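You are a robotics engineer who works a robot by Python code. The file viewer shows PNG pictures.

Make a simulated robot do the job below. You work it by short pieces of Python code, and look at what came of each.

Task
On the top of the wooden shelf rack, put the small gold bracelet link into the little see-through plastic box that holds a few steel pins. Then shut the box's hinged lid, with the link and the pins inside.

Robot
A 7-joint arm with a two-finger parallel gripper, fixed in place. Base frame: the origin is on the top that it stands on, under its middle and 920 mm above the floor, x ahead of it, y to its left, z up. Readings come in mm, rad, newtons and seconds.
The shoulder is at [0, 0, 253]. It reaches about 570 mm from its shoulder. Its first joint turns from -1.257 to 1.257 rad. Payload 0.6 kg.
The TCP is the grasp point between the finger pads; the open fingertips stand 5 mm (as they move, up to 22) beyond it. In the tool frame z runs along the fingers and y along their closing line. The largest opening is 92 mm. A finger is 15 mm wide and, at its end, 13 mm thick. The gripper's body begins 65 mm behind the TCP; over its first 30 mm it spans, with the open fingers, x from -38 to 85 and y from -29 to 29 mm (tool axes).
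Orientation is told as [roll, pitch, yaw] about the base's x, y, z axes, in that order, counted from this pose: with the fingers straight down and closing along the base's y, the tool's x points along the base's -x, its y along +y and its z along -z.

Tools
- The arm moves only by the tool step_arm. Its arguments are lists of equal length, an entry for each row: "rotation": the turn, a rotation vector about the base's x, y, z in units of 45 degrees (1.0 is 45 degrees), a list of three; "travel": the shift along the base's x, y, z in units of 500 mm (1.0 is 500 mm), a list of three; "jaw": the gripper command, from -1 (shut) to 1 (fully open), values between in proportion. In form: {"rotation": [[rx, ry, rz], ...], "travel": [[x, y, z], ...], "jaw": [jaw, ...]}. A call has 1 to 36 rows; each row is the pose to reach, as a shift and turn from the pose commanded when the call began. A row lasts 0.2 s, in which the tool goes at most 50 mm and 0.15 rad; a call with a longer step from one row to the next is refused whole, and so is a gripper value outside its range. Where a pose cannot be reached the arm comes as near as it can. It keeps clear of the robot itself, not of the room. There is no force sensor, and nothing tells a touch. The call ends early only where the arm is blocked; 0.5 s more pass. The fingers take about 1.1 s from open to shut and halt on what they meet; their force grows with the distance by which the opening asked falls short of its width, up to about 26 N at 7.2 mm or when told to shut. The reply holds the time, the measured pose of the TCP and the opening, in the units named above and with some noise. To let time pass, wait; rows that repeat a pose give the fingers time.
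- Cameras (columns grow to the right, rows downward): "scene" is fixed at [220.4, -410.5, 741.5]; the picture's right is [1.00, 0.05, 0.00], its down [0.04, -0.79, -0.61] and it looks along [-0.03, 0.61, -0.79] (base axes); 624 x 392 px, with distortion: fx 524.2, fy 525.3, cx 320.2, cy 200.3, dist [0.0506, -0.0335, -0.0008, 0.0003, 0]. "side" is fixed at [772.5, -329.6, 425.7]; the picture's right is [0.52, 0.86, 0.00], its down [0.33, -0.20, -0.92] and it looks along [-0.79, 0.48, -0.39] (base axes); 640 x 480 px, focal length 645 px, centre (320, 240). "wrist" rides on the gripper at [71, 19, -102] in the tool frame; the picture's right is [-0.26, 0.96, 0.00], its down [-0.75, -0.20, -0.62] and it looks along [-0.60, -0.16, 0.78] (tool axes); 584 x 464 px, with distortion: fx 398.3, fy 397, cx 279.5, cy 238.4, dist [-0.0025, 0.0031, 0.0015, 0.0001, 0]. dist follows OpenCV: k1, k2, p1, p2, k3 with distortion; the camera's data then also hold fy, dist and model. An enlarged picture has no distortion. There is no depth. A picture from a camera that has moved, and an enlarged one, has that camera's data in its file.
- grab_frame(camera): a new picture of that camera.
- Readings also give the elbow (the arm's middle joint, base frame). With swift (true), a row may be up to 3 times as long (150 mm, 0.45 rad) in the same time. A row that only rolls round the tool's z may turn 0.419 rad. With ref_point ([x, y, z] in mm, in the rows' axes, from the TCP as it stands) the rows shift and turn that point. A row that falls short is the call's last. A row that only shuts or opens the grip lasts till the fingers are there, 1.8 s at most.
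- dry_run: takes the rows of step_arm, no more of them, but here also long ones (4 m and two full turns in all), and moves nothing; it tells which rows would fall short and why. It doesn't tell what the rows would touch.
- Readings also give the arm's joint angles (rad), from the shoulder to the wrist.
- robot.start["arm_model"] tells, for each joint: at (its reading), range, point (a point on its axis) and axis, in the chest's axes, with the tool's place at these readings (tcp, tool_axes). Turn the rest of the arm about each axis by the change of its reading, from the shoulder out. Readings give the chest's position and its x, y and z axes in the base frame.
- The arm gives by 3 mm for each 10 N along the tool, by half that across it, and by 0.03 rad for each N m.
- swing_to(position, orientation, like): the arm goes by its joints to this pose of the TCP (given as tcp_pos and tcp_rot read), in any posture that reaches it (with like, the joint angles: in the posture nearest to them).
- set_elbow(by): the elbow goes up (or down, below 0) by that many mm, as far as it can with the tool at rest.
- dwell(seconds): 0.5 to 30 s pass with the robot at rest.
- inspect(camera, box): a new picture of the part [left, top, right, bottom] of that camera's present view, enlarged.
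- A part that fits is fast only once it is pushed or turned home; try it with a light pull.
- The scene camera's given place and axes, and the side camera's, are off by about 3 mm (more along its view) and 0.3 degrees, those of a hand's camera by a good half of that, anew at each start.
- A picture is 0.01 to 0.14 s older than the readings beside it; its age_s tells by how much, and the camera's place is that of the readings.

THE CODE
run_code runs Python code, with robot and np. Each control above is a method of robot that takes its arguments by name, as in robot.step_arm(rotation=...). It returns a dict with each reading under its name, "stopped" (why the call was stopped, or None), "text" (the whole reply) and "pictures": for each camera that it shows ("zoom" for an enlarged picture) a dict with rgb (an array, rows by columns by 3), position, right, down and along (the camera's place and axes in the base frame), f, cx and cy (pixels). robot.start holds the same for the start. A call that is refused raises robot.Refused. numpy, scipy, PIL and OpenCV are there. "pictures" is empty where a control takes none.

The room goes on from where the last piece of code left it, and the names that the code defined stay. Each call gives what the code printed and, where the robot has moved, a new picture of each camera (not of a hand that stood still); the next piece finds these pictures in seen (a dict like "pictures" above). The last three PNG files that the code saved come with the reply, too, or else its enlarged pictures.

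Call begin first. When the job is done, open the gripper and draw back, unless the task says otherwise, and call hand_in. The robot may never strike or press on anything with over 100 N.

Request:
begin()

```text
The code runs in /workdir/runs/start0.
time_s: 0.0
tcp_pos: [249.0, 14.0, 257.4]
tcp_rot: [0.0, -0.001, -0.001]
width: 92.0
joint angles: [-0.054, 0.187, 0.007, 1.473, 0.014, 1.484, 0.047]
elbow: [58.6, 2.1, 435.6]
chest position: [-0.5, 0.5, 253.1]
chest axes: [[1.0, 0.0, 0.0], [0.0, 1.0, 0.0], [0.0, 0.0, 1.0]]
at 0 s; pictures: scene, wrist, side
```

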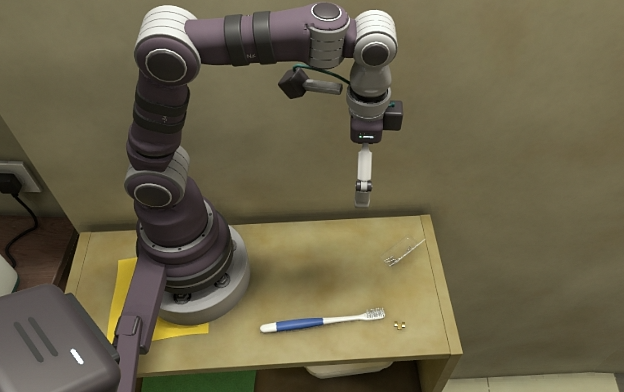

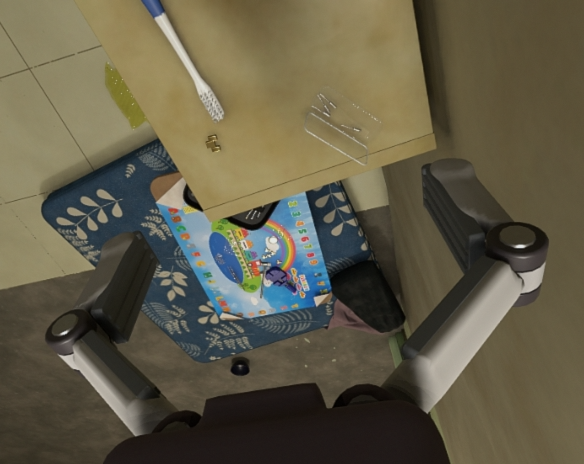

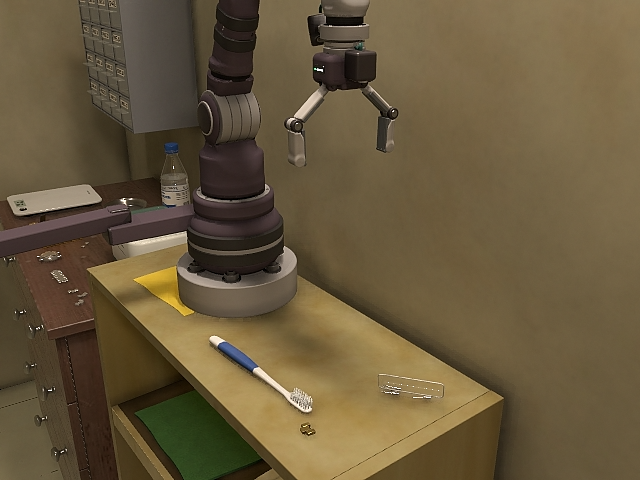

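```python
from PIL import Image
print(robot.start.keys())
print(robot.start['arm_model'])
for k,v in robot.start['pictures'].items():
    print(k,{a:b for a,b in v.items() if a!='rgb'})
def zoom(cam, box, name):
    r=robot.inspect(camera=cam, box=box)
    p=r['pictures']['zoom']
    Image.fromarray(p['rgb']).save(name)
    print(name,p['rgb'].shape,{a:b for a,b in p.items() if a!='rgb'})
    return p
z1=zoom('scene',[365,220,445,280],'z1.png')
z2=zoom('side',[360,350,460,425],'z2.png')
z3=zoom('wrist',[290,75,400,175],'z3.png')
```

```text
dict_keys(['stopped', 'text', 'time_s', 'tcp_pos', 'tcp_rot', 'width', 'joint angles', 'elbow', 'chest position', 'chest axes', 'pictures', 'arm_model'])
{'at': [-0.05376, 0.18605, 0.00646, 1.47271, 0.01344, 1.48301, 0.04677], 'range': [[-1.20428, 1.20428], [-1.46608, 2.05949], [-2.56563, 2.56563], [0.03491, 2.56563], [-1.46608, 1.46608], [-2.00713, 2.00713], [-3.00197, 3.00197]], 'point': [[0.0, 0.0, -103.0], [0.0, 0.0, 0.0], [10.5, 0.6, 56.0], [57.3, 3.2, 182.6], [201.3, 11.9, 192.5], [248.2, 14.1, 188.4], [248.2, 14.1, 130.4]], 'axis': [[0.0, 0.0, -1.0], [-0.0538, 0.9986, 0.0], [0.1847, 0.0099, 0.9828], [-0.0601, 0.9982, 0.0012], [-0.0878, -0.0041, -0.9961], [-0.0467, 0.9989, 0.0], [-0.0001, 0.0, -1.0]], 'slides': [False, False, False, False, False, False, False], 'tcp': [248.2, 14.1, 4.4], 'tool_axes': [[-1.0, 0.0001, 0.0001], [0.0001, 1.0, 0.0], [-0.0001, 0.0, -1.0]]}
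scene {'position': array([ 220.4, -410.5,  741.5]), 'right': array([0.9989, 0.0475, 0.    ]), 'down': array([ 0.0377, -0.7939, -0.6069]), 'along': array([-0.0288,  0.6062, -0.7948]), 'f': 524.2, 'cx': 320.2, 'cy': 200.3, 'fy': 525.3, 'dist': array([ 0.0506, -0.0335, -0.0008,  0.0003,  0.    ]), 'model': 'radial', 'age_s': 0.04}
wrist {'position': array([177.1,  33.7, 359.2]), 'right': array([ 0.2624,  0.9649, -0.001 ]), 'down': array([ 0.754 , -0.2044,  0.6242]), 'along': array([ 0.6022, -0.1646, -0.7812]), 'f': 398.3, 'cx': 279.5, 'cy': 238.4, 'fy': 397.0, 'dist': array([-0.0025,  0.0031,  0.0015,  0.0001,  0.    ]), 'model': 'radial', 'age_s': 0.02}
side {'position': array([ 772.5, -329.6,  425.7]), 'right': array([0.5172, 0.8559, 0.    ]), 'down': array([ 0.33  , -0.1994, -0.9227]), 'along': array([-0.7897,  0.4772, -0.3856]), 'f': 645.3, 'cx': 320.0, 'cy': 240.0, 'age_s': 0.022}
z1.png (388, 624, 3) {'position': array([ 220.4, -410.5,  741.5]), 'right': array([0.9989, 0.0475, 0.    ]), 'down': array([ 0.0377, -0.7939, -0.6069]), 'along': array([-0.0288,  0.6062, -0.7948]), 'f': 3401.8, 'cx': -237.0, 'cy': -127.3, 'age_s': 0.04}
z2.png (480, 640, 3) {'position': array([ 772.5, -329.6,  425.7]), 'right': array([0.5172, 0.8559, 0.    ]), 'down': array([ 0.33  , -0.1994, -0.9227]), 'along': array([-0.7897,  0.4772, -0.3856]), 'f': 4130.1, 'cx': -256.0, 'cy': -704.0, 'age_s': 0.022}
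z3.png (462, 584, 3) {'position': array([177.1,  33.7, 359.2]), 'right': array([ 0.2624,  0.9649, -0.001 ]), 'down': array([ 0.754 , -0.2044,  0.6242]), 'along': array([ 0.6022, -0.1646, -0.7812]), 'f': 1828.6, 'cx': -9.1, 'cy': 754.2, 'age_s': 0.02}
at 0 s; pictures: z1.png, z2.png, z3.png
```

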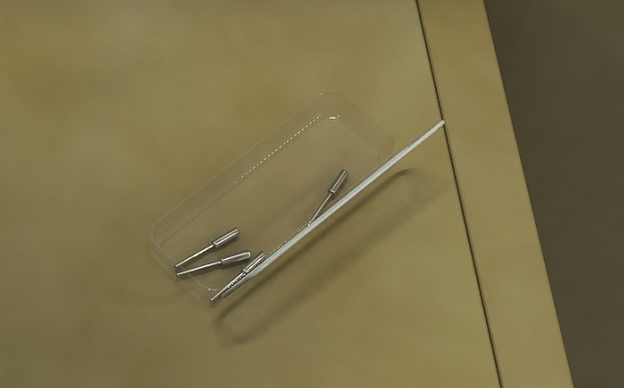

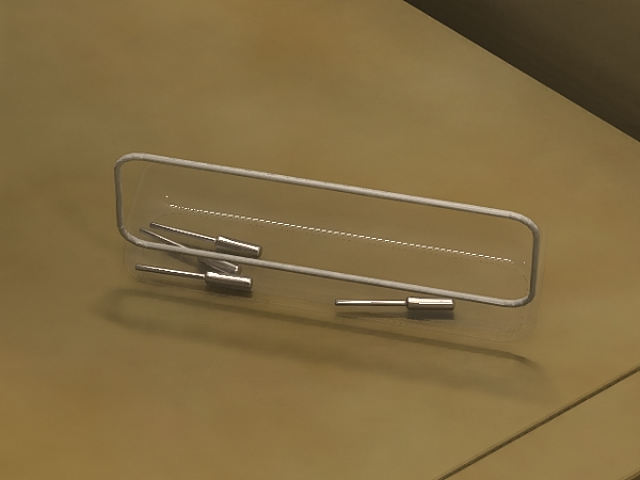

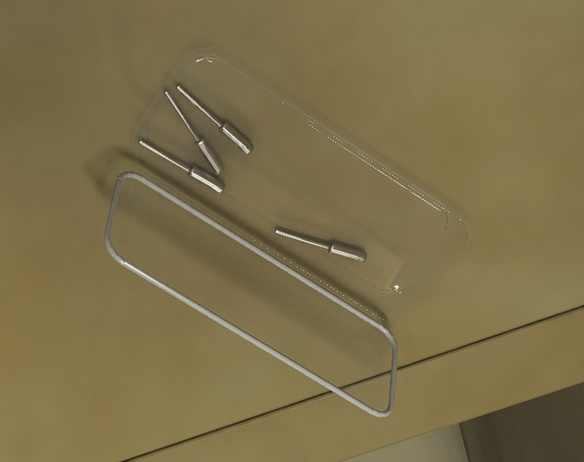

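```python
z4=zoom('scene',[370,300,430,340],'z4.png')
z5=zoom('side',[275,400,345,450],'z5.png')
z6=zoom('wrist',[180,105,250,165],'z6.png')
```

```text
z4.png (388, 624, 3) {'position': array([ 220.4, -410.5,  741.5]), 'right': array([0.9989, 0.0475, 0.    ]), 'down': array([ 0.0377, -0.7939, -0.6069]), 'along': array([-0.0288,  0.6062, -0.7948]), 'f': 5109.6, 'cx': -462.9, 'cy': -966.3, 'age_s': 0.04}
z5.png (480, 640, 3) {'position': array([ 772.5, -329.6,  425.7]), 'right': array([0.5172, 0.8559, 0.    ]), 'down': array([ 0.33  , -0.1994, -0.9227]), 'along': array([-0.7897,  0.4772, -0.3856]), 'f': 5900.2, 'cx': 411.4, 'cy': -1451.4, 'age_s': 0.022}
z6.png (462, 584, 3) {'position': array([177.1,  33.7, 359.2]), 'right': array([ 0.2624,  0.9649, -0.001 ]), 'down': array([ 0.754 , -0.2044,  0.6242]), 'along': array([ 0.6022, -0.1646, -0.7812]), 'f': 3048.5, 'cx': 786.3, 'cy': 1026.2, 'age_s': 0.02}
at 0 s; pictures: z4.png, z5.png, z6.png
```

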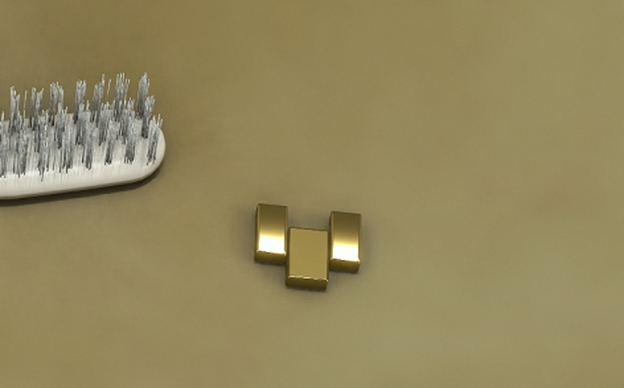

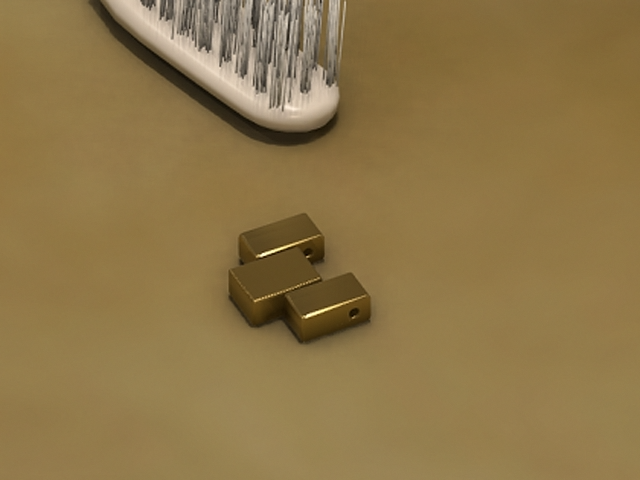

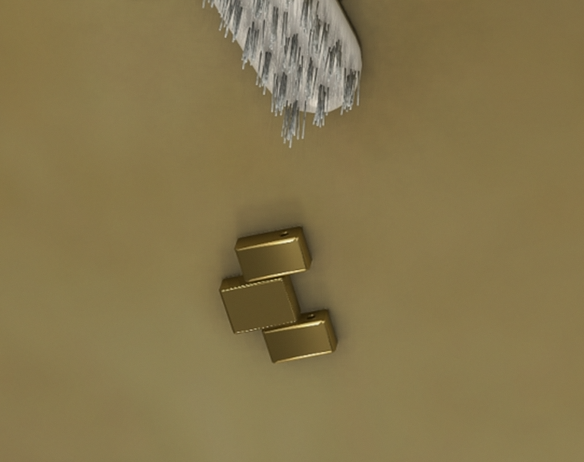

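```python
import cv2
np.set_printoptions(precision=2,suppress=True,linewidth=160)
def ray(p,u,v):
    fy=p.get('fy',p['f'])
    x=(u-p['cx'])/p['f']; y=(v-p['cy'])/fy
    if 'dist' in p:
        K=np.array([[p['f'],0,p['cx']],[0,fy,p['cy']],[0,0,1.]])
        x,y=cv2.undistortPoints(np.array([[[u,v]]],float),K,np.array(p['dist'],float))[0,0]
    d=np.array(p['along'])+x*np.array(p['right'])+y*np.array(p['down'])
    return np.array(p['position'],float),d/np.linalg.norm(d)
def onz(p,u,v,z=0):
    o,d=ray(p,u,v); return o+d*(z-o[2])/d[2]
def tri(*obs):
    A=np.zeros((3,3));b=np.zeros(3);R=[]
    for p,u,v in obs:
        o,d=ray(p,u,v);M=np.eye(3)-np.outer(d,d);A+=M;b+=M@o;R.append((o,M))
    X=np.linalg.solve(A,b)
    return X,[round(float(np.linalg.norm(M@(X-o))),1) for o,M in R]
def proj(p,X):
    d=np.array(X,float)-p['position'];z=d@p['along']
    x=d@p['right']/z;y=d@p['down']/z
    if 'dist' in p:
        k1,k2,p1,p2,k3=p['dist'];r2=x*x+y*y;s=1+k1*r2+k2*r2*r2+k3*r2**3
        x,y=x*s+2*p1*x*y+p2*(r2+2*x*x),y*s+p1*(r2+2*y*y)+2*p2*x*y
    return np.array([p['cx']+p['f']*x,p['cy']+p.get('fy',p['f'])*y])
print('link mid top',tri((z4,308,254),(z5,274,276),(z6,258,307)))
print('link top a',tri((z4,272,229),(z5,280,236),(z6,271,259)))
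print('link top b',tri((z4,345,237),(z5,328,296),(z6,299,342)))
print('pin single head',tri((z1,338,181),(z2,431,303),(z3,348,251)))
print('pin single tip',tri((z1,311,221),(z2,337,303),(z3,277,231)))
print('pin far tip',tri((z1,176,266),(z2,151,225),(z3,178,86)))
print('lid top left',tri((z2,121,158),(z3,110,256)))
print('lid top right',tri((z2,535,220),(z3,386,413)))
print('lid bot left',tri((z2,123,236),(z3,123,176)))
print('lid bot right',tri((z2,528,301),(z3,392,334)))
for uv in [(332,88),(150,233),(398,143),(210,305)]:
    print(uv,onz(z1,*uv,10))
for uv in [(255,205),(288,205),(361,213),(360,263),(327,280),(287,279),(255,252)]:
    print(uv,onz(z4,*uv,3.5))
print('brush tip',onz(z4,165,140,3),onz(z6,325,112,3))
S=robot.start['pictures']
for uv in [(430,215),(462,353),(79,232)]:
    print(uv,onz(S['scene'],*uv,0))
```

```text
link mid top (array([322.18, -75.72,   5.02]), [2.6, 1.9, 1.2])
link top a (array([316.73, -71.83,   4.97]), [2.7, 1.9, 1.3])
link top b (array([328.03, -72.49,   4.96]), [2.7, 2.0, 1.2])
pin single head (array([343.96,  62.53,   4.19]), [2.4, 1.6, 1.2])
pin single tip (array([336.07,  49.37,   4.52]), [2.1, 1.3, 1.3])
pin far tip (array([302.07,  35.66,   4.09]), [2.5, 1.6, 1.3])
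lid top left (array([317.78,  17.68,  35.3 ]), [0.4, 0.4])
lid top right (array([364.88,  63.86,  34.52]), [0.6, 0.6])
lid bot left (array([311.87,  22.93,  14.42]), [0.1, 0.1])
lid bot right (array([359.35,  69.31,  13.37]), [0.5, 0.5])
(332, 88) [343.9   84.56  10.  ]
(150, 233) [296.04  38.68  10.  ]
(398, 143) [359.8   68.46  10.  ]
(210, 305) [310.38  18.67  10.  ]
(255, 205) [315.37 -70.01   3.5 ]
(288, 205) [320.47 -69.77   3.5 ]
(361, 213) [331.68 -70.56   3.5 ]
(360, 263) [331.12 -78.81   3.5 ]
(327, 280) [325.93 -81.82   3.5 ]
(287, 279) [319.81 -81.95   3.5 ]
(255, 252) [315.08 -77.77   3.5 ]
brush tip [301.82 -59.55   3.  ] [300.85 -58.02   3.  ]
(430, 215) [385.73 132.02   0.  ]
(462, 353) [ 411.82 -112.69    0.  ]
(79, 232) [-209.76   68.47    0.  ]
at 0 s; pictures: none, as the robot has not moved
```

```python
from scipy.spatial.transform import Rotation as Rot
for uv in [(393,330),(398,350),(404,375),(388,205)]:
    print('floor/wall',uv,onz(S['wrist'],*uv,-920))
for uv in [(436,148),(413,0),(206,210)]:
    print('shelf',uv,onz(S['wrist'],*uv,0))
CMD={'p':np.array([248.6,14.0,257.4]),'R':Rot.identity(),'w':92.0}
LOG=[]
def jaw(w): return float(np.clip(w/46.0-1,-1,1))
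def show(r):
    print('t',r['time_s'],'pos',r['tcp_pos'],'rot',r['tcp_rot'],'w',r['width'],'stopped',r['stopped'],'| cmd',CMD['p'],np.round(CMD['R'].as_euler('xyz'),3).tolist(),CMD['w'])
def path(pts,dry=False):
    # pts: list of (p,R,w) absolute
    tr=[((np.array(p)-CMD['p'])/500).tolist() for p,R,w in pts]
    ro=[((R*CMD['R'].inv()).as_rotvec()/(np.pi/4)).tolist() for p,R,w in pts]
    jw=[jaw(w) for p,R,w in pts]
    if dry:
        r=robot.dry_run(rotation=ro,travel=tr,jaw=jw);print(r['text']);return r
    r=robot.step_arm(rotation=ro,travel=tr,jaw=jw)
    CMD['p']=np.array(pts[-1][0],float);CMD['R']=pts[-1][1];CMD['w']=pts[-1][2]
    LOG.append(r);show(r)
    if r['stopped']: print(r['text'])
    return r
def RZ(deg): return Rot.from_euler('z',deg,degrees=True)
def move(p=None,R=None,w=None,step=30,astep=0.12,hold=1,dry=False):
    p=CMD['p'] if p is None else np.array(p,float)
    R=CMD['R'] if R is None else R
    w=CMD['w'] if w is None else w
    rv=(R*CMD['R'].inv()).as_rotvec()
    n=int(max(1,np.ceil(np.linalg.norm(p-CMD['p'])/step),np.ceil(np.linalg.norm(rv)/astep)))
    pts=[(CMD['p']+(p-CMD['p'])*i/n,Rot.from_rotvec(rv*i/n)*CMD['R'],w) for i in range(1,n+1)]
    pts+=[pts[-1]]*hold
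    return path(pts,dry)
r=move([322,-75,90],RZ(-2),26)
print(r['text'])
```

```text
floor/wall (393, 330) [1883.63  160.32 -920.  ]
floor/wall (398, 350) [2058.84  170.67 -920.  ]
floor/wall (404, 375) [2304.64  183.84 -920.  ]
floor/wall (388, 205) [1112.87  210.94 -920.  ]
shelf (436, 148) [384.4  135.36   0.  ]
shelf (413, 0) [250.33 121.4    0.  ]
shelf (206, 210) [ 394.5  -109.02    0.  ]
t 2.1 pos [321.6, -75.7, 89.2] rot [0.0, 0.0, -0.031] w 26.0 stopped None | cmd [322. -75.  90.] [0.0, 0.0, -0.035] 26
time_s: 2.1
tcp_pos: [321.6, -75.7, 89.2]
tcp_rot: [0.0, 0.0, -0.031]
width: 26.0
joint angles: [0.197, 0.866, -0.079, 1.292, -0.11, 0.984, -0.126]
elbow: [158.5, -31.2, 359.2]
joints allow a turn about the tool's z of: [4.189, -3.84]
chest position: [-0.5, 0.5, 253.1]
chest axes: [[1.0, 0.0, 0.0], [0.0, 1.0, 0.0], [0.0, 0.0, 1.0]]
at 2 s; pictures: scene, wrist, side
```

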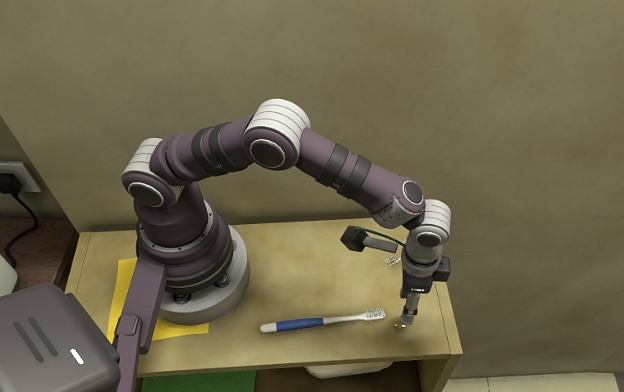

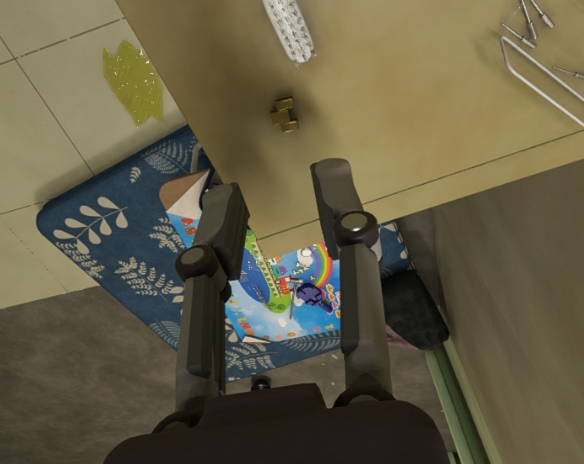

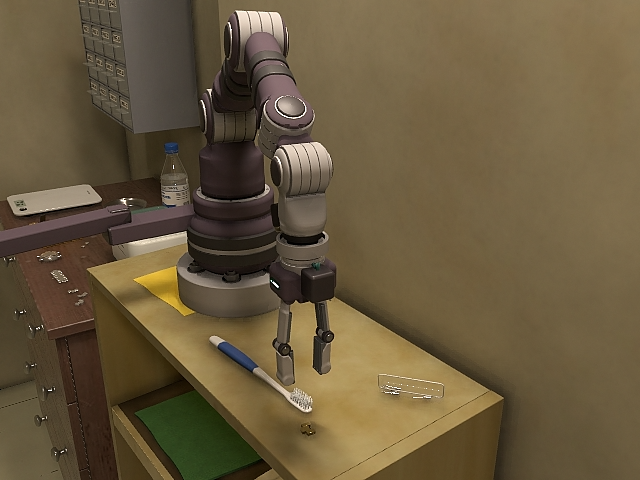

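```python
a1=zoom('side',[255,335,365,445],'z1.png')
a2=zoom('wrist',[195,85,375,245],'z2.png')
a3=zoom('scene',[375,285,445,340],'z3.png')
```

```text
z1.png (480, 640, 3) {'position': array([ 772.5, -329.6,  425.7]), 'right': array([0.52, 0.86, 0.  ]), 'down': array([ 0.33, -0.2 , -0.92]), 'along': array([-0.79,  0.48, -0.39]), 'f': 2816.0, 'cx': 363.6, 'cy': -414.5, 'age_s': 0.038}
z2.png (462, 584, 3) {'position': array([249.8, -53.4, 189.5]), 'right': array([0.29, 0.96, 0.  ]), 'down': array([ 0.75, -0.23,  0.62]), 'along': array([ 0.6 , -0.18, -0.78]), 'f': 1144.2, 'cx': 276.0, 'cy': 443.0, 'age_s': 0.037}
z3.png (388, 624, 3) {'position': array([ 220.4, -410.5,  741.5]), 'right': array([1.  , 0.05, 0.  ]), 'down': array([ 0.04, -0.79, -0.61]), 'along': array([-0.03,  0.61, -0.79]), 'f': 3720.2, 'cx': -322.9, 'cy': -598.0, 'age_s': 0.023}
at 2 s; pictures: z1.png, z2.png, z3.png
```

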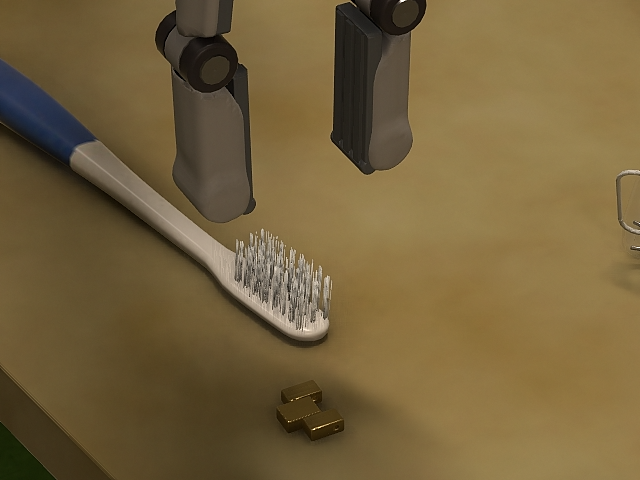

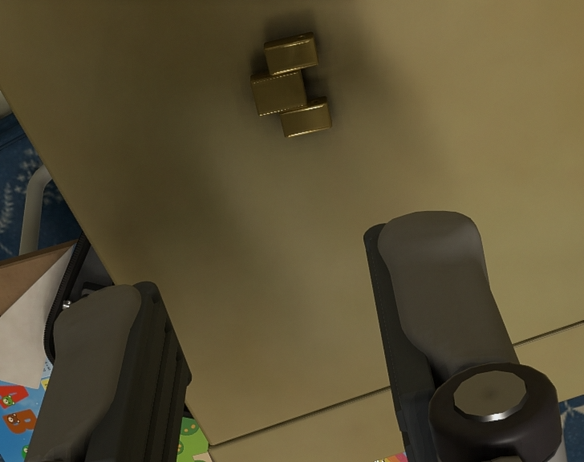

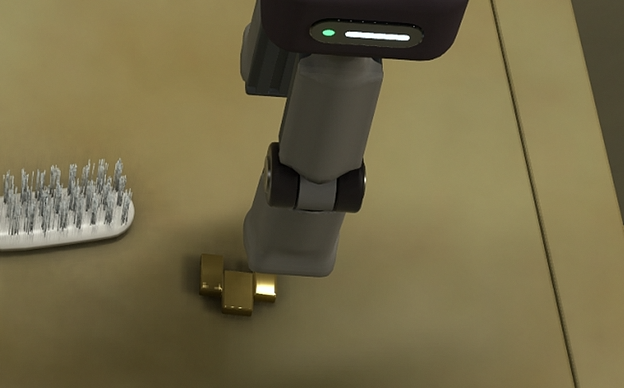

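```python
def onplane(p,u,v,P0,n):
    o,d=ray(p,u,v);n=np.array(n,float);return o+d*((np.array(P0)-o)@n)/(d@n)
print('pad +y, -x corner',tri((a1,333,143),(a2,370,227)))
print('by plane side', onplane(a1,333,143,[322,-62.3,0],[0.035,1,0]),onplane(a1,366,174,[322,-62.3,0],[0.035,1,0]))
print('by plane wrist', onplane(a2,366,228,[322,-62.3,0],[0.035,1,0]),onplane(a2,158,283,[322,-88.3,0],[0.035,1,0]))
print('link mid',tri((a1,298,409),(a2,277,94),(a3,238,288)), tri((a1,298,409),(a2,277,94)), tri((z6,258,307),(a2,277,94)))
for z in (3.5,4,4.5):
    print(z,'wrist',onz(a2,277,94,z),onz(z6,258,307,z),'side',onz(z5,274,276,z),'scene',onz(z4,308,254,z))
print('height by side', onz(z5,303,341,0), onz(z5,303,317,3.8), onz(z5,369,319,0),onz(z5,369,296,3.8))
for uv in [(251,77),(300,70),(304,108),(256,116),(265,45),(315,38),(330,128),(286,137)]:
    print(uv,onz(a2,*uv,3.8))
```

```text
pad +y, -x corner (array([314.36, -61.28,  69.13]), [0.5, 0.5])
by plane side [316.73 -62.12  70.9 ] [331.73 -62.64  71.74]
by plane wrist [312.52 -61.97  72.12] [313.71 -88.01  69.46]
link mid (array([321.45, -75.55,   4.96]), [1.8, 1.5, 2.6]) (array([320.1 , -74.31,   5.44]), [0.5, 0.5]) (array([321.32, -74.91,   3.75]), [0.8, 0.8])
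3.5 wrist [320.58 -75.02   3.5 ] [322.26 -74.97   3.5 ] side [318.5  -72.77   3.5 ] scene [323.21 -77.71   3.5 ]
4 wrist [320.39 -74.96   4.  ] [322.06 -74.81   4.  ] side [319.04 -73.08   4.  ] scene [323.14 -77.94   4.  ]
4.5 wrist [320.2 -74.9   4.5] [321.86 -74.66   4.5 ] side [319.57 -73.38   4.5 ] scene [323.07 -78.16   4.5 ]
height by side [325.67 -73.31  -0.  ] [326.3  -73.64   3.8 ] [326.28 -65.35  -0.  ] [327.02 -65.78   3.8 ]
(251, 77) [316.43 -78.24   3.8 ]
(300, 70) [317.69 -70.16   3.8 ]
(304, 108) [324.12 -71.36   3.8 ]
(256, 116) [323.08 -79.51   3.8 ]
(265, 45) [312.05 -74.44   3.8 ]
(315, 38) [313.35 -66.36   3.8 ]
(330, 128) [328.82 -68.11   3.8 ]
(286, 137) [328.16 -75.74   3.8 ]
at 2 s; pictures: none, as the robot has not moved
```

```python
r=move([321.3,-73.6,40],RZ(-4),26,step=15,hold=2)
b1=zoom('side',[265,380,350,450],'z1.png')
b2=zoom('wrist',[195,100,375,245],'z2.png')
b3=zoom('wrist',[240,125,320,190],'z3.png')
```

```text
t 3.4 pos [319.9, -72.7, 39.6] rot [0.002, 0.001, -0.068] w 26.0 stopped None | cmd [321.3 -73.6  40. ] [0.0, 0.0, -0.07] 26
z1.png (480, 640, 3) {'position': array([ 772.5, -329.6,  425.7]), 'right': array([0.52, 0.86, 0.  ]), 'down': array([ 0.33, -0.2 , -0.92]), 'along': array([-0.79,  0.48, -0.39]), 'f': 4425.1, 'cx': 405.7, 'cy': -960.0, 'age_s': 0.031}
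z2.png (462, 584, 3) {'position': array([248.9, -48.6, 139.9]), 'right': array([0.33, 0.95, 0.  ]), 'down': array([ 0.74, -0.26,  0.62]), 'along': array([ 0.59, -0.2 , -0.78]), 'f': 1262.8, 'cx': 274.5, 'cy': 441.1, 'age_s': 0.03}
z3.png (462, 584, 3) {'position': array([248.9, -48.6, 139.9]), 'right': array([0.33, 0.95, 0.  ]), 'down': array([ 0.74, -0.26,  0.62]), 'along': array([ 0.59, -0.2 , -0.78]), 'f': 2816.1, 'cx': 288.3, 'cy': 805.2, 'age_s': 0.03}
at 3 s; pictures: scene, wrist, side, z1.png, z2.png, z3.png
```

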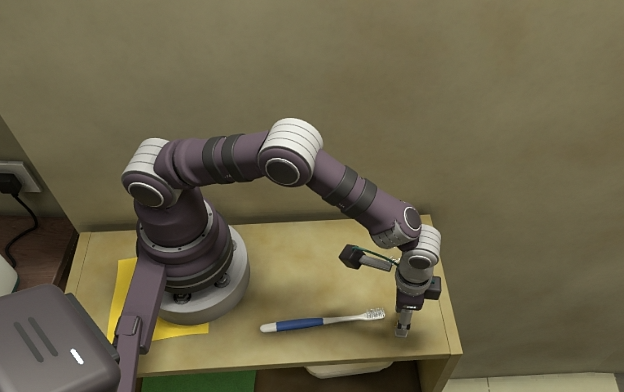

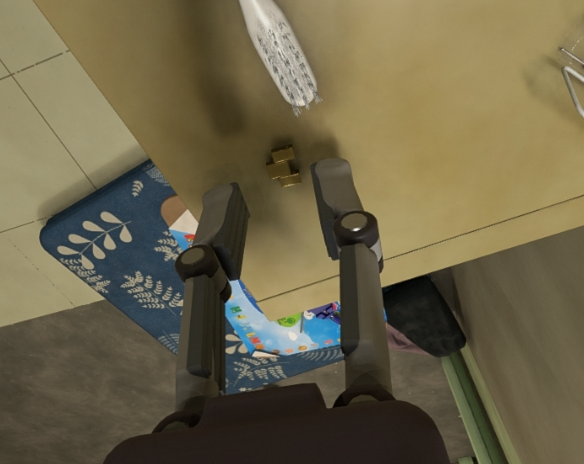

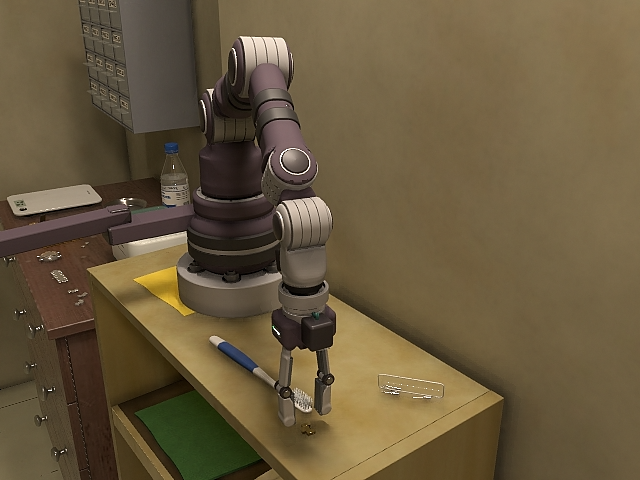

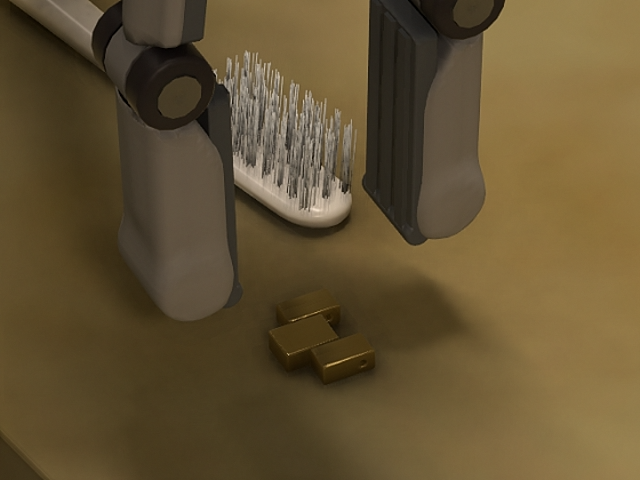

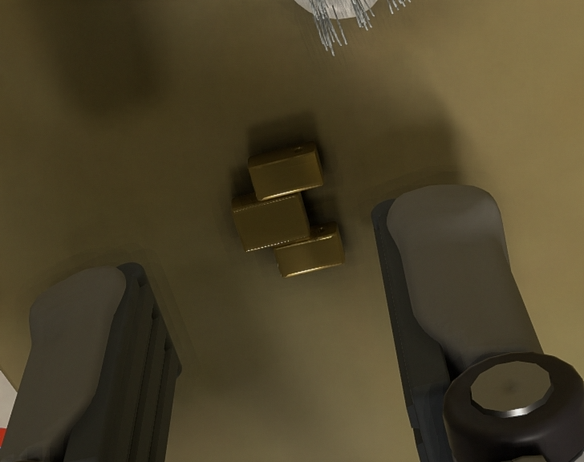

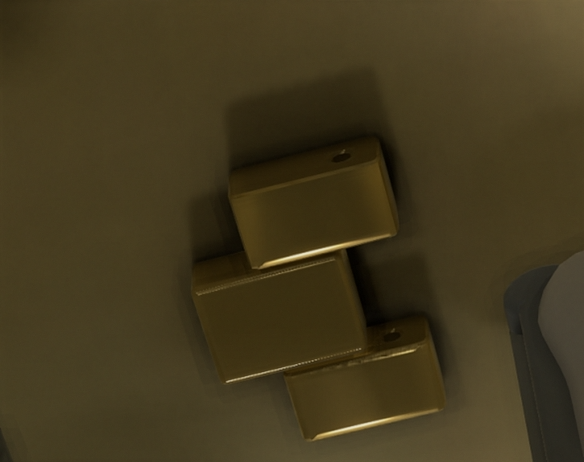

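```python
P={k:onz(b3,*uv,3.8) for k,uv in dict(m0=(193,295),m1=(345,259),m2=(368,346),m3=(224,383),a0=(230,198),a1=(380,158),a2=(398,234),a3=(253,267),b0=(285,376),b1=(432,338),b2=(444,408),b3=(307,440)).items()}
for k,v in P.items(): print(k,v)
def ang(a,b): d=b-a; return np.degrees(np.arctan2(d[1],d[0]))
print(ang(P['a1'],P['b2']),ang(P['a0'],P['b3']),ang(P['m0'],P['m3']),ang(P['m0'],P['m1'])-90,ang(P['b3'],P['b2'])-90,ang(P['a3'],P['a2'])-90)
print('pad',tri((b1,364,186),(b2,376,204)))
print('link',tri((b1,304,335),(b3,283,320)))
print('pad -y +x corner', tri((b1,240,300),(b2,180,372)))
```

```text
m0 [316.8  -77.13   3.8 ]
m1 [317.45 -68.69   3.8 ]
m2 [322.88 -69.16   3.8 ]
m3 [322.47 -77.4    3.8 ]
a0 [312.07 -73.3    3.8 ]
a1 [312.5  -65.12   3.8 ]
a2 [316.98 -65.56   3.8 ]
a3 [316.28 -73.51   3.8 ]
b0 [323.16 -74.07   3.8 ]
b1 [323.55 -65.71   3.8 ]
b2 [327.98 -66.38   3.8 ]
b3 [327.43 -74.24   3.8 ]
-4.654401422041207 -3.512970954762274 -2.6972638057460605 -4.386968958231094 -3.9767642643337666 -4.984549104808792
pad (array([312.52, -58.87,  20.59]), [0.1, 0.1])
link (array([319.49, -73.01,   4.39]), [0.1, 0.1])
pad -y +x corner (array([325.76, -86.68,  20.57]), [0.3, 0.3])
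at 3 s; pictures: none, as the robot has not moved
```

```python
r=move([321.8,-72.4,24.5],RZ(-4.1),21,step=6,hold=3)
c1=zoom('side',[275,395,345,450],'z1.png')
c2=zoom('wrist',[215,125,365,245],'z2.png')
```

```text
t 4.7 pos [321.4, -72.0, 23.8] rot [0.002, 0.001, -0.068] w 20.8 stopped None | cmd [321.8 -72.4  24.5] [0.0, 0.0, -0.072] 21
z1.png (480, 640, 3) {'position': array([ 772.5, -329.6,  425.7]), 'right': array([0.52, 0.86, 0.  ]), 'down': array([ 0.33, -0.2 , -0.92]), 'along': array([-0.79,  0.48, -0.39]), 'f': 5632.0, 'cx': 407.3, 'cy': -1352.7, 'age_s': 0.031}
z2.png (462, 584, 3) {'position': array([250.4, -48.1, 126.3]), 'right': array([0.33, 0.94, 0.  ]), 'down': array([ 0.74, -0.26,  0.62]), 'along': array([ 0.59, -0.2 , -0.78]), 'f': 1526.3, 'cx': 251.6, 'cy': 436.7, 'age_s': 0.03}
at 5 s; pictures: scene, wrist, side, z1.png, z2.png
```

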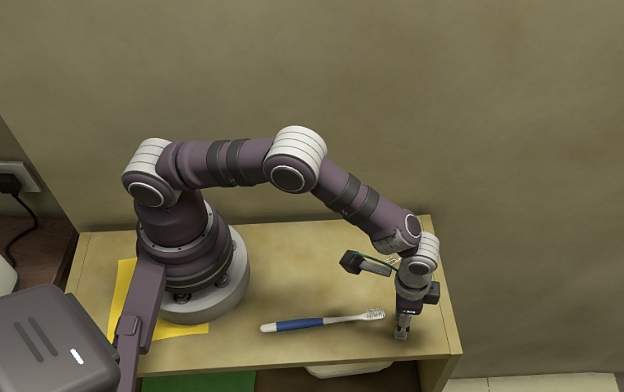

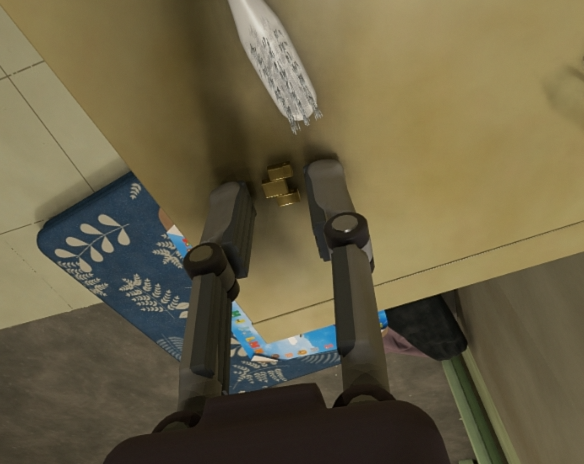

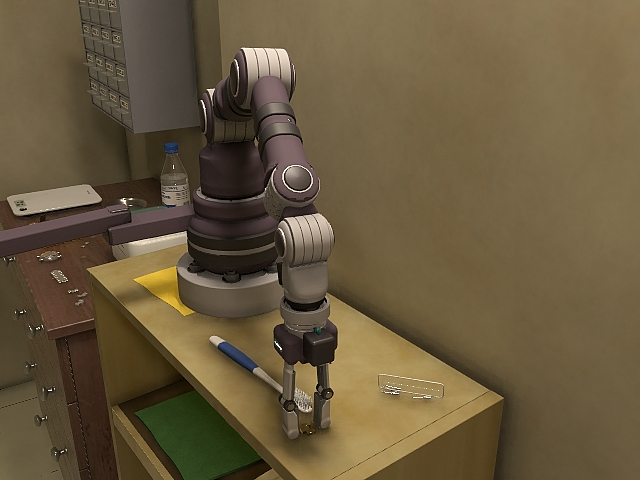

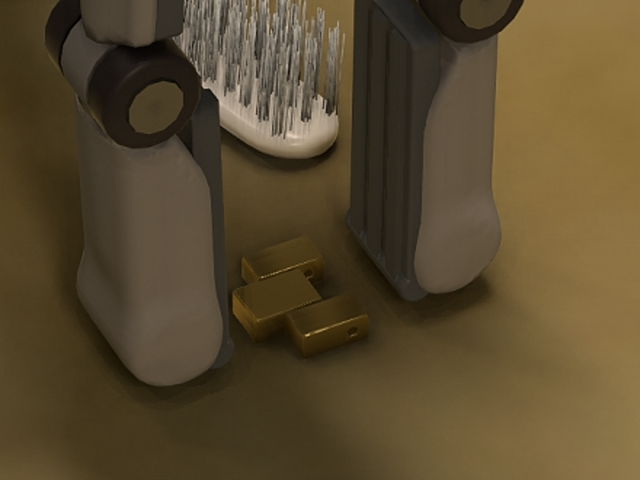

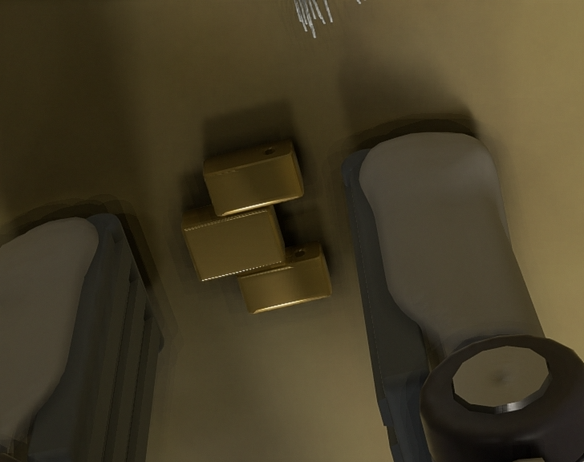

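```python
print('pad',tri((c1,348,220),(c2,346,160)))
print('pad -y +x corner', tri((c1,229,360),(c2,162,345)))
print('link mid',tri((c1,277,294),(c2,235,245)))
print('link b2 top',tri((c1,368,312),(c2,331,294)))
print('link a0 top',tri((c1,242,259),(c2,204,173)))
print('link m0 top',tri((c1,233,290),(c2,185,232)))
print('link a1 top',tri((c1,307,238),(c2,293,152)))
```

```text
pad (array([314.39, -61.13,   6.6 ]), [0.3, 0.3])
pad -y +x corner (array([327.86, -84.11,   5.92]), [0.1, 0.1])
link mid (array([320.07, -73.68,   5.26]), [0.1, 0.1])
link b2 top (array([328.16, -66.69,   5.36]), [0.3, 0.3])
link a0 top (array([312.29, -73.86,   4.92]), [0.1, 0.1])
link m0 top (array([317.1 , -77.62,   5.43]), [0.0, 0.0])
link a1 top (array([312.93, -65.64,   4.93]), [0.2, 0.2])
at 5 s; pictures: none, as the robot has not moved
```

```python
r=move([321.2,-71.8,22.2],None,21,step=6,hold=2)
r=move(None,None,15,hold=1)
r=move(None,None,7,hold=3)
c1=zoom('side',[275,395,345,450],'z1.png')
c2=zoom('wrist',[215,125,365,245],'z2.png')
```

```text
t 5.4 pos [319.7, -72.3, 22.0] rot [0.002, -0.001, -0.068] w 20.8 stopped None | cmd [321.2 -71.8  22.2] [0.0, 0.0, -0.072] 21
t 6.4 pos [319.4, -72.0, 21.2] rot [0.0, -0.001, -0.068] w 15.0 stopped None | cmd [321.2 -71.8  22.2] [0.0, 0.0, -0.072] 15
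t 7.8 pos [319.4, -72.1, 21.2] rot [0.0, -0.001, -0.068] w 11.7 stopped None | cmd [321.2 -71.8  22.2] [0.0, 0.0, -0.072] 7
z1.png (480, 640, 3) {'position': array([ 772.5, -329.6,  425.7]), 'right': array([0.52, 0.86, 0.  ]), 'down': array([ 0.33, -0.2 , -0.92]), 'along': array([-0.79,  0.48, -0.39]), 'f': 5632.0, 'cx': 407.3, 'cy': -1352.7, 'age_s': 0.031}
z2.png (462, 584, 3) {'position': array([249.2, -48.1, 122.9]), 'right': array([0.33, 0.94, 0.  ]), 'down': array([ 0.74, -0.26,  0.63]), 'along': array([ 0.59, -0.2 , -0.78]), 'f': 1526.3, 'cx': 251.6, 'cy': 436.7, 'age_s': 0.029}
at 8 s; pictures: scene, wrist, side, z1.png, z2.png
```

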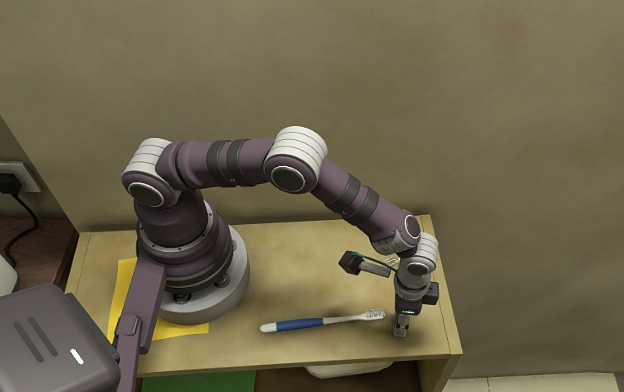

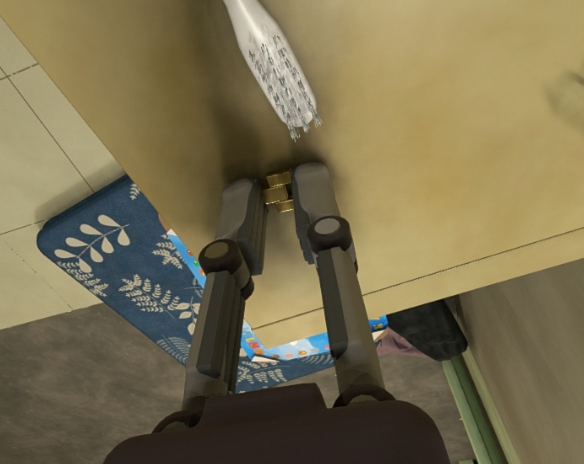

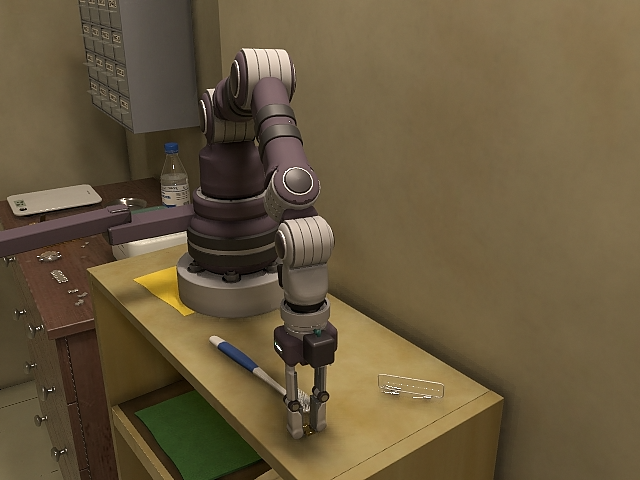

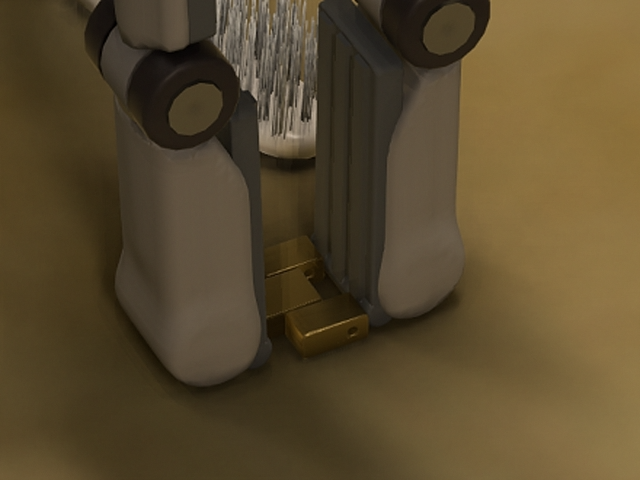

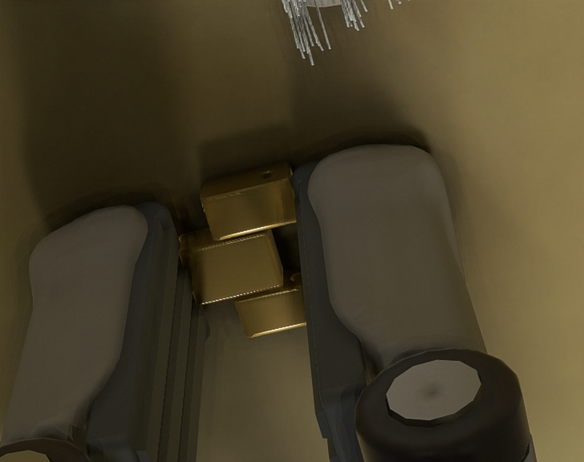

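```python
r=move([321.2,-71.8,32],None,7,step=4,hold=0)
r=move([321.2,-71.8,85],None,7,step=15,hold=1)
c1=zoom('side',[270,350,340,405],'z1.png')
c2=zoom('wrist',[215,125,365,245],'z2.png')
```

```text
t 8.8 pos [319.5, -72.3, 31.8] rot [0.0, -0.001, -0.068] w 11.7 stopped None | cmd [321.2 -71.8  32. ] [0.0, 0.0, -0.072] 7
t 10.3 pos [321.2, -73.8, 85.0] rot [0.0, -0.001, -0.068] w 11.7 stopped None | cmd [321.2 -71.8  85. ] [0.0, 0.0, -0.072] 7
z1.png (480, 640, 3) {'position': array([ 772.5, -329.6,  425.7]), 'right': array([0.52, 0.86, 0.  ]), 'down': array([ 0.33, -0.2 , -0.92]), 'along': array([-0.79,  0.48, -0.39]), 'f': 5632.0, 'cx': 450.9, 'cy': -960.0, 'age_s': 0.03}
z2.png (462, 584, 3) {'position': array([249.9, -48.9, 184.8]), 'right': array([0.33, 0.94, 0.  ]), 'down': array([ 0.74, -0.26,  0.63]), 'along': array([ 0.59, -0.2 , -0.78]), 'f': 1526.3, 'cx': 251.6, 'cy': 436.7, 'age_s': 0.029}
at 10 s; pictures: scene, wrist, side, z1.png, z2.png
```

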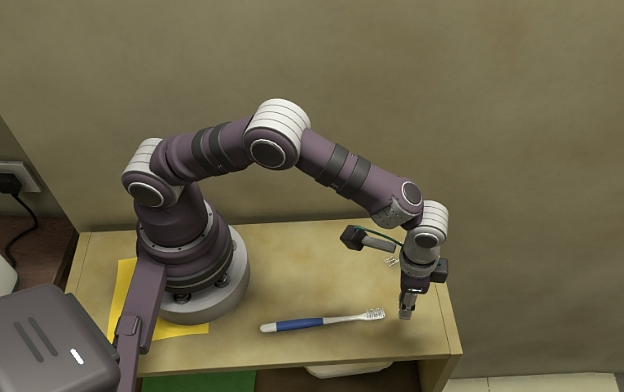

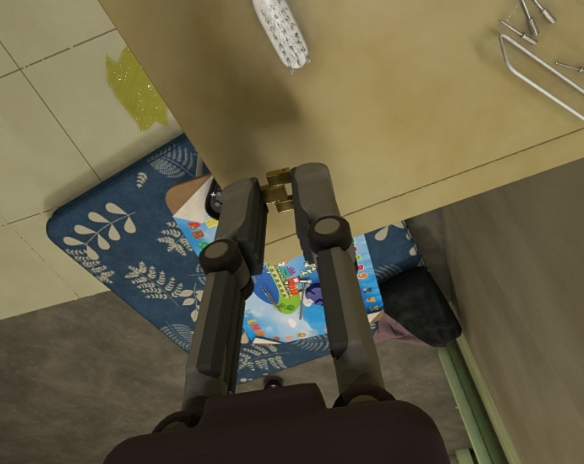

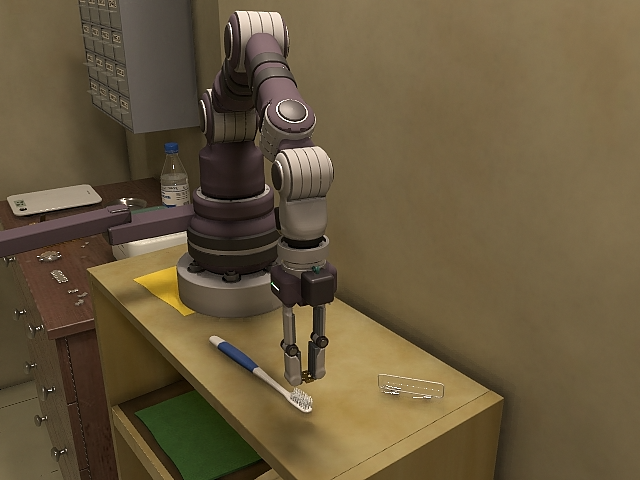

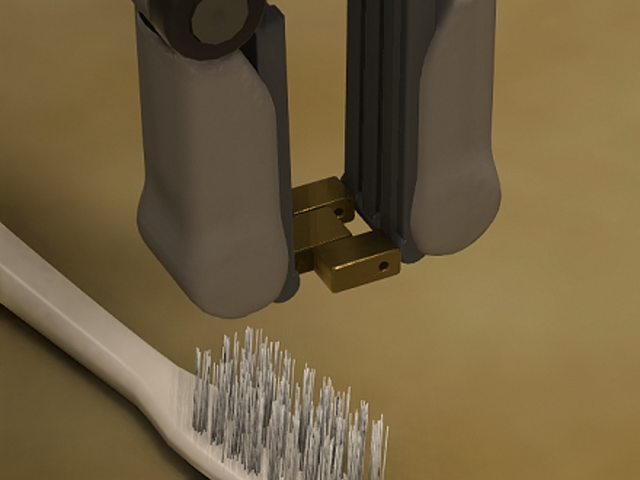

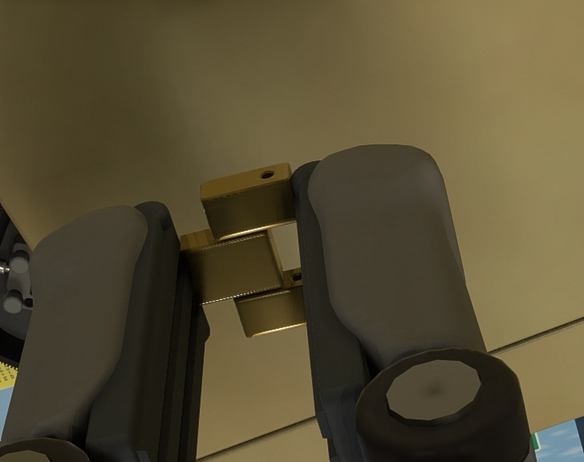

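```python
r=move([325,-20,95],RZ(134.5),7,step=20,astep=0.12,hold=0)
r=move([328,50,85],RZ(134.5),7,step=20,hold=2)
print(r['text'])
```

```text
t 15.0 pos [323.2, -20.6, 94.6] rot [0.001, 0.003, 2.349] w 11.7 stopped None | cmd [325. -20.  95.] [0.0, 0.0, 2.347] 7
t 16.4 pos [325.1, 49.1, 84.2] rot [0.001, 0.003, 2.347] w 11.7 stopped None | cmd [328.  50.  85.] [0.0, 0.0, 2.347] 7
time_s: 16.4
tcp_pos: [325.1, 49.1, 84.2]
tcp_rot: [0.001, 0.003, 2.347]
width: 11.7
joint angles: [-0.34, 0.948, -0.499, 1.23, -0.677, 0.909, -1.751]
elbow: [160.4, 43.3, 348.6]
joints allow a turn about the tool's z of: [6.109, -1.745]
chest position: [-0.5, 0.5, 253.1]
chest axes: [[1.0, 0.0, 0.0], [0.0, 1.0, 0.0], [0.0, 0.0, 1.0]]
at 16 s; pictures: scene, wrist, side
```

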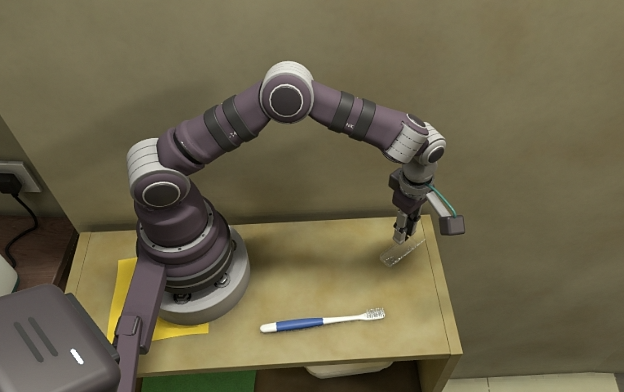

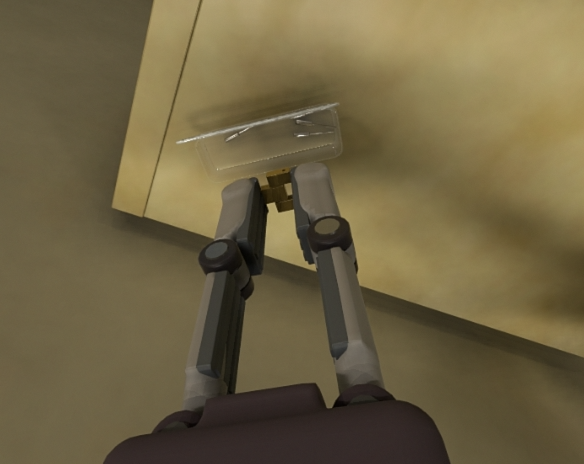

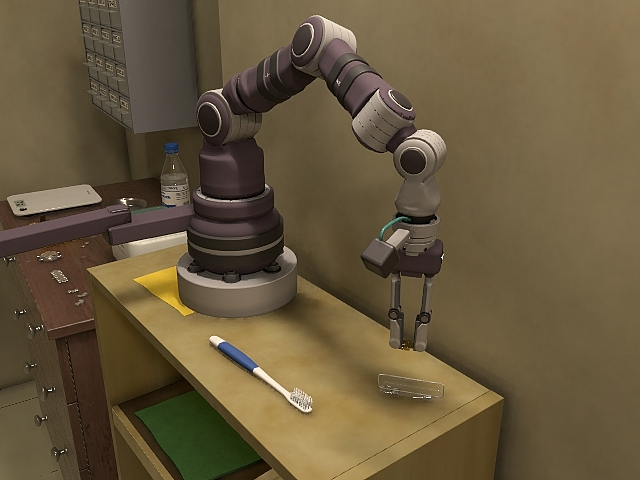

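```python
def zoom(cam, box, name, gain=1.0):
    r=robot.inspect(camera=cam, box=box)
    p=r['pictures']['zoom']
    im=p['rgb'].astype(float)
    if gain!=1.0:
        m=np.median(im,axis=(0,1)); im=(im-m)*gain+128
    Image.fromarray(np.clip(im,0,255).astype(np.uint8)).save(name)
    return p
d1=zoom('wrist',[170,75,360,215],'z1.png',1.6)
d2=zoom('side',[360,325,460,420],'z2.png',1.6)
d3=zoom('scene',[365,215,445,280],'z3.png',1.6)
```

```text
at 16 s; pictures: z1.png, z2.png, z3.png
```

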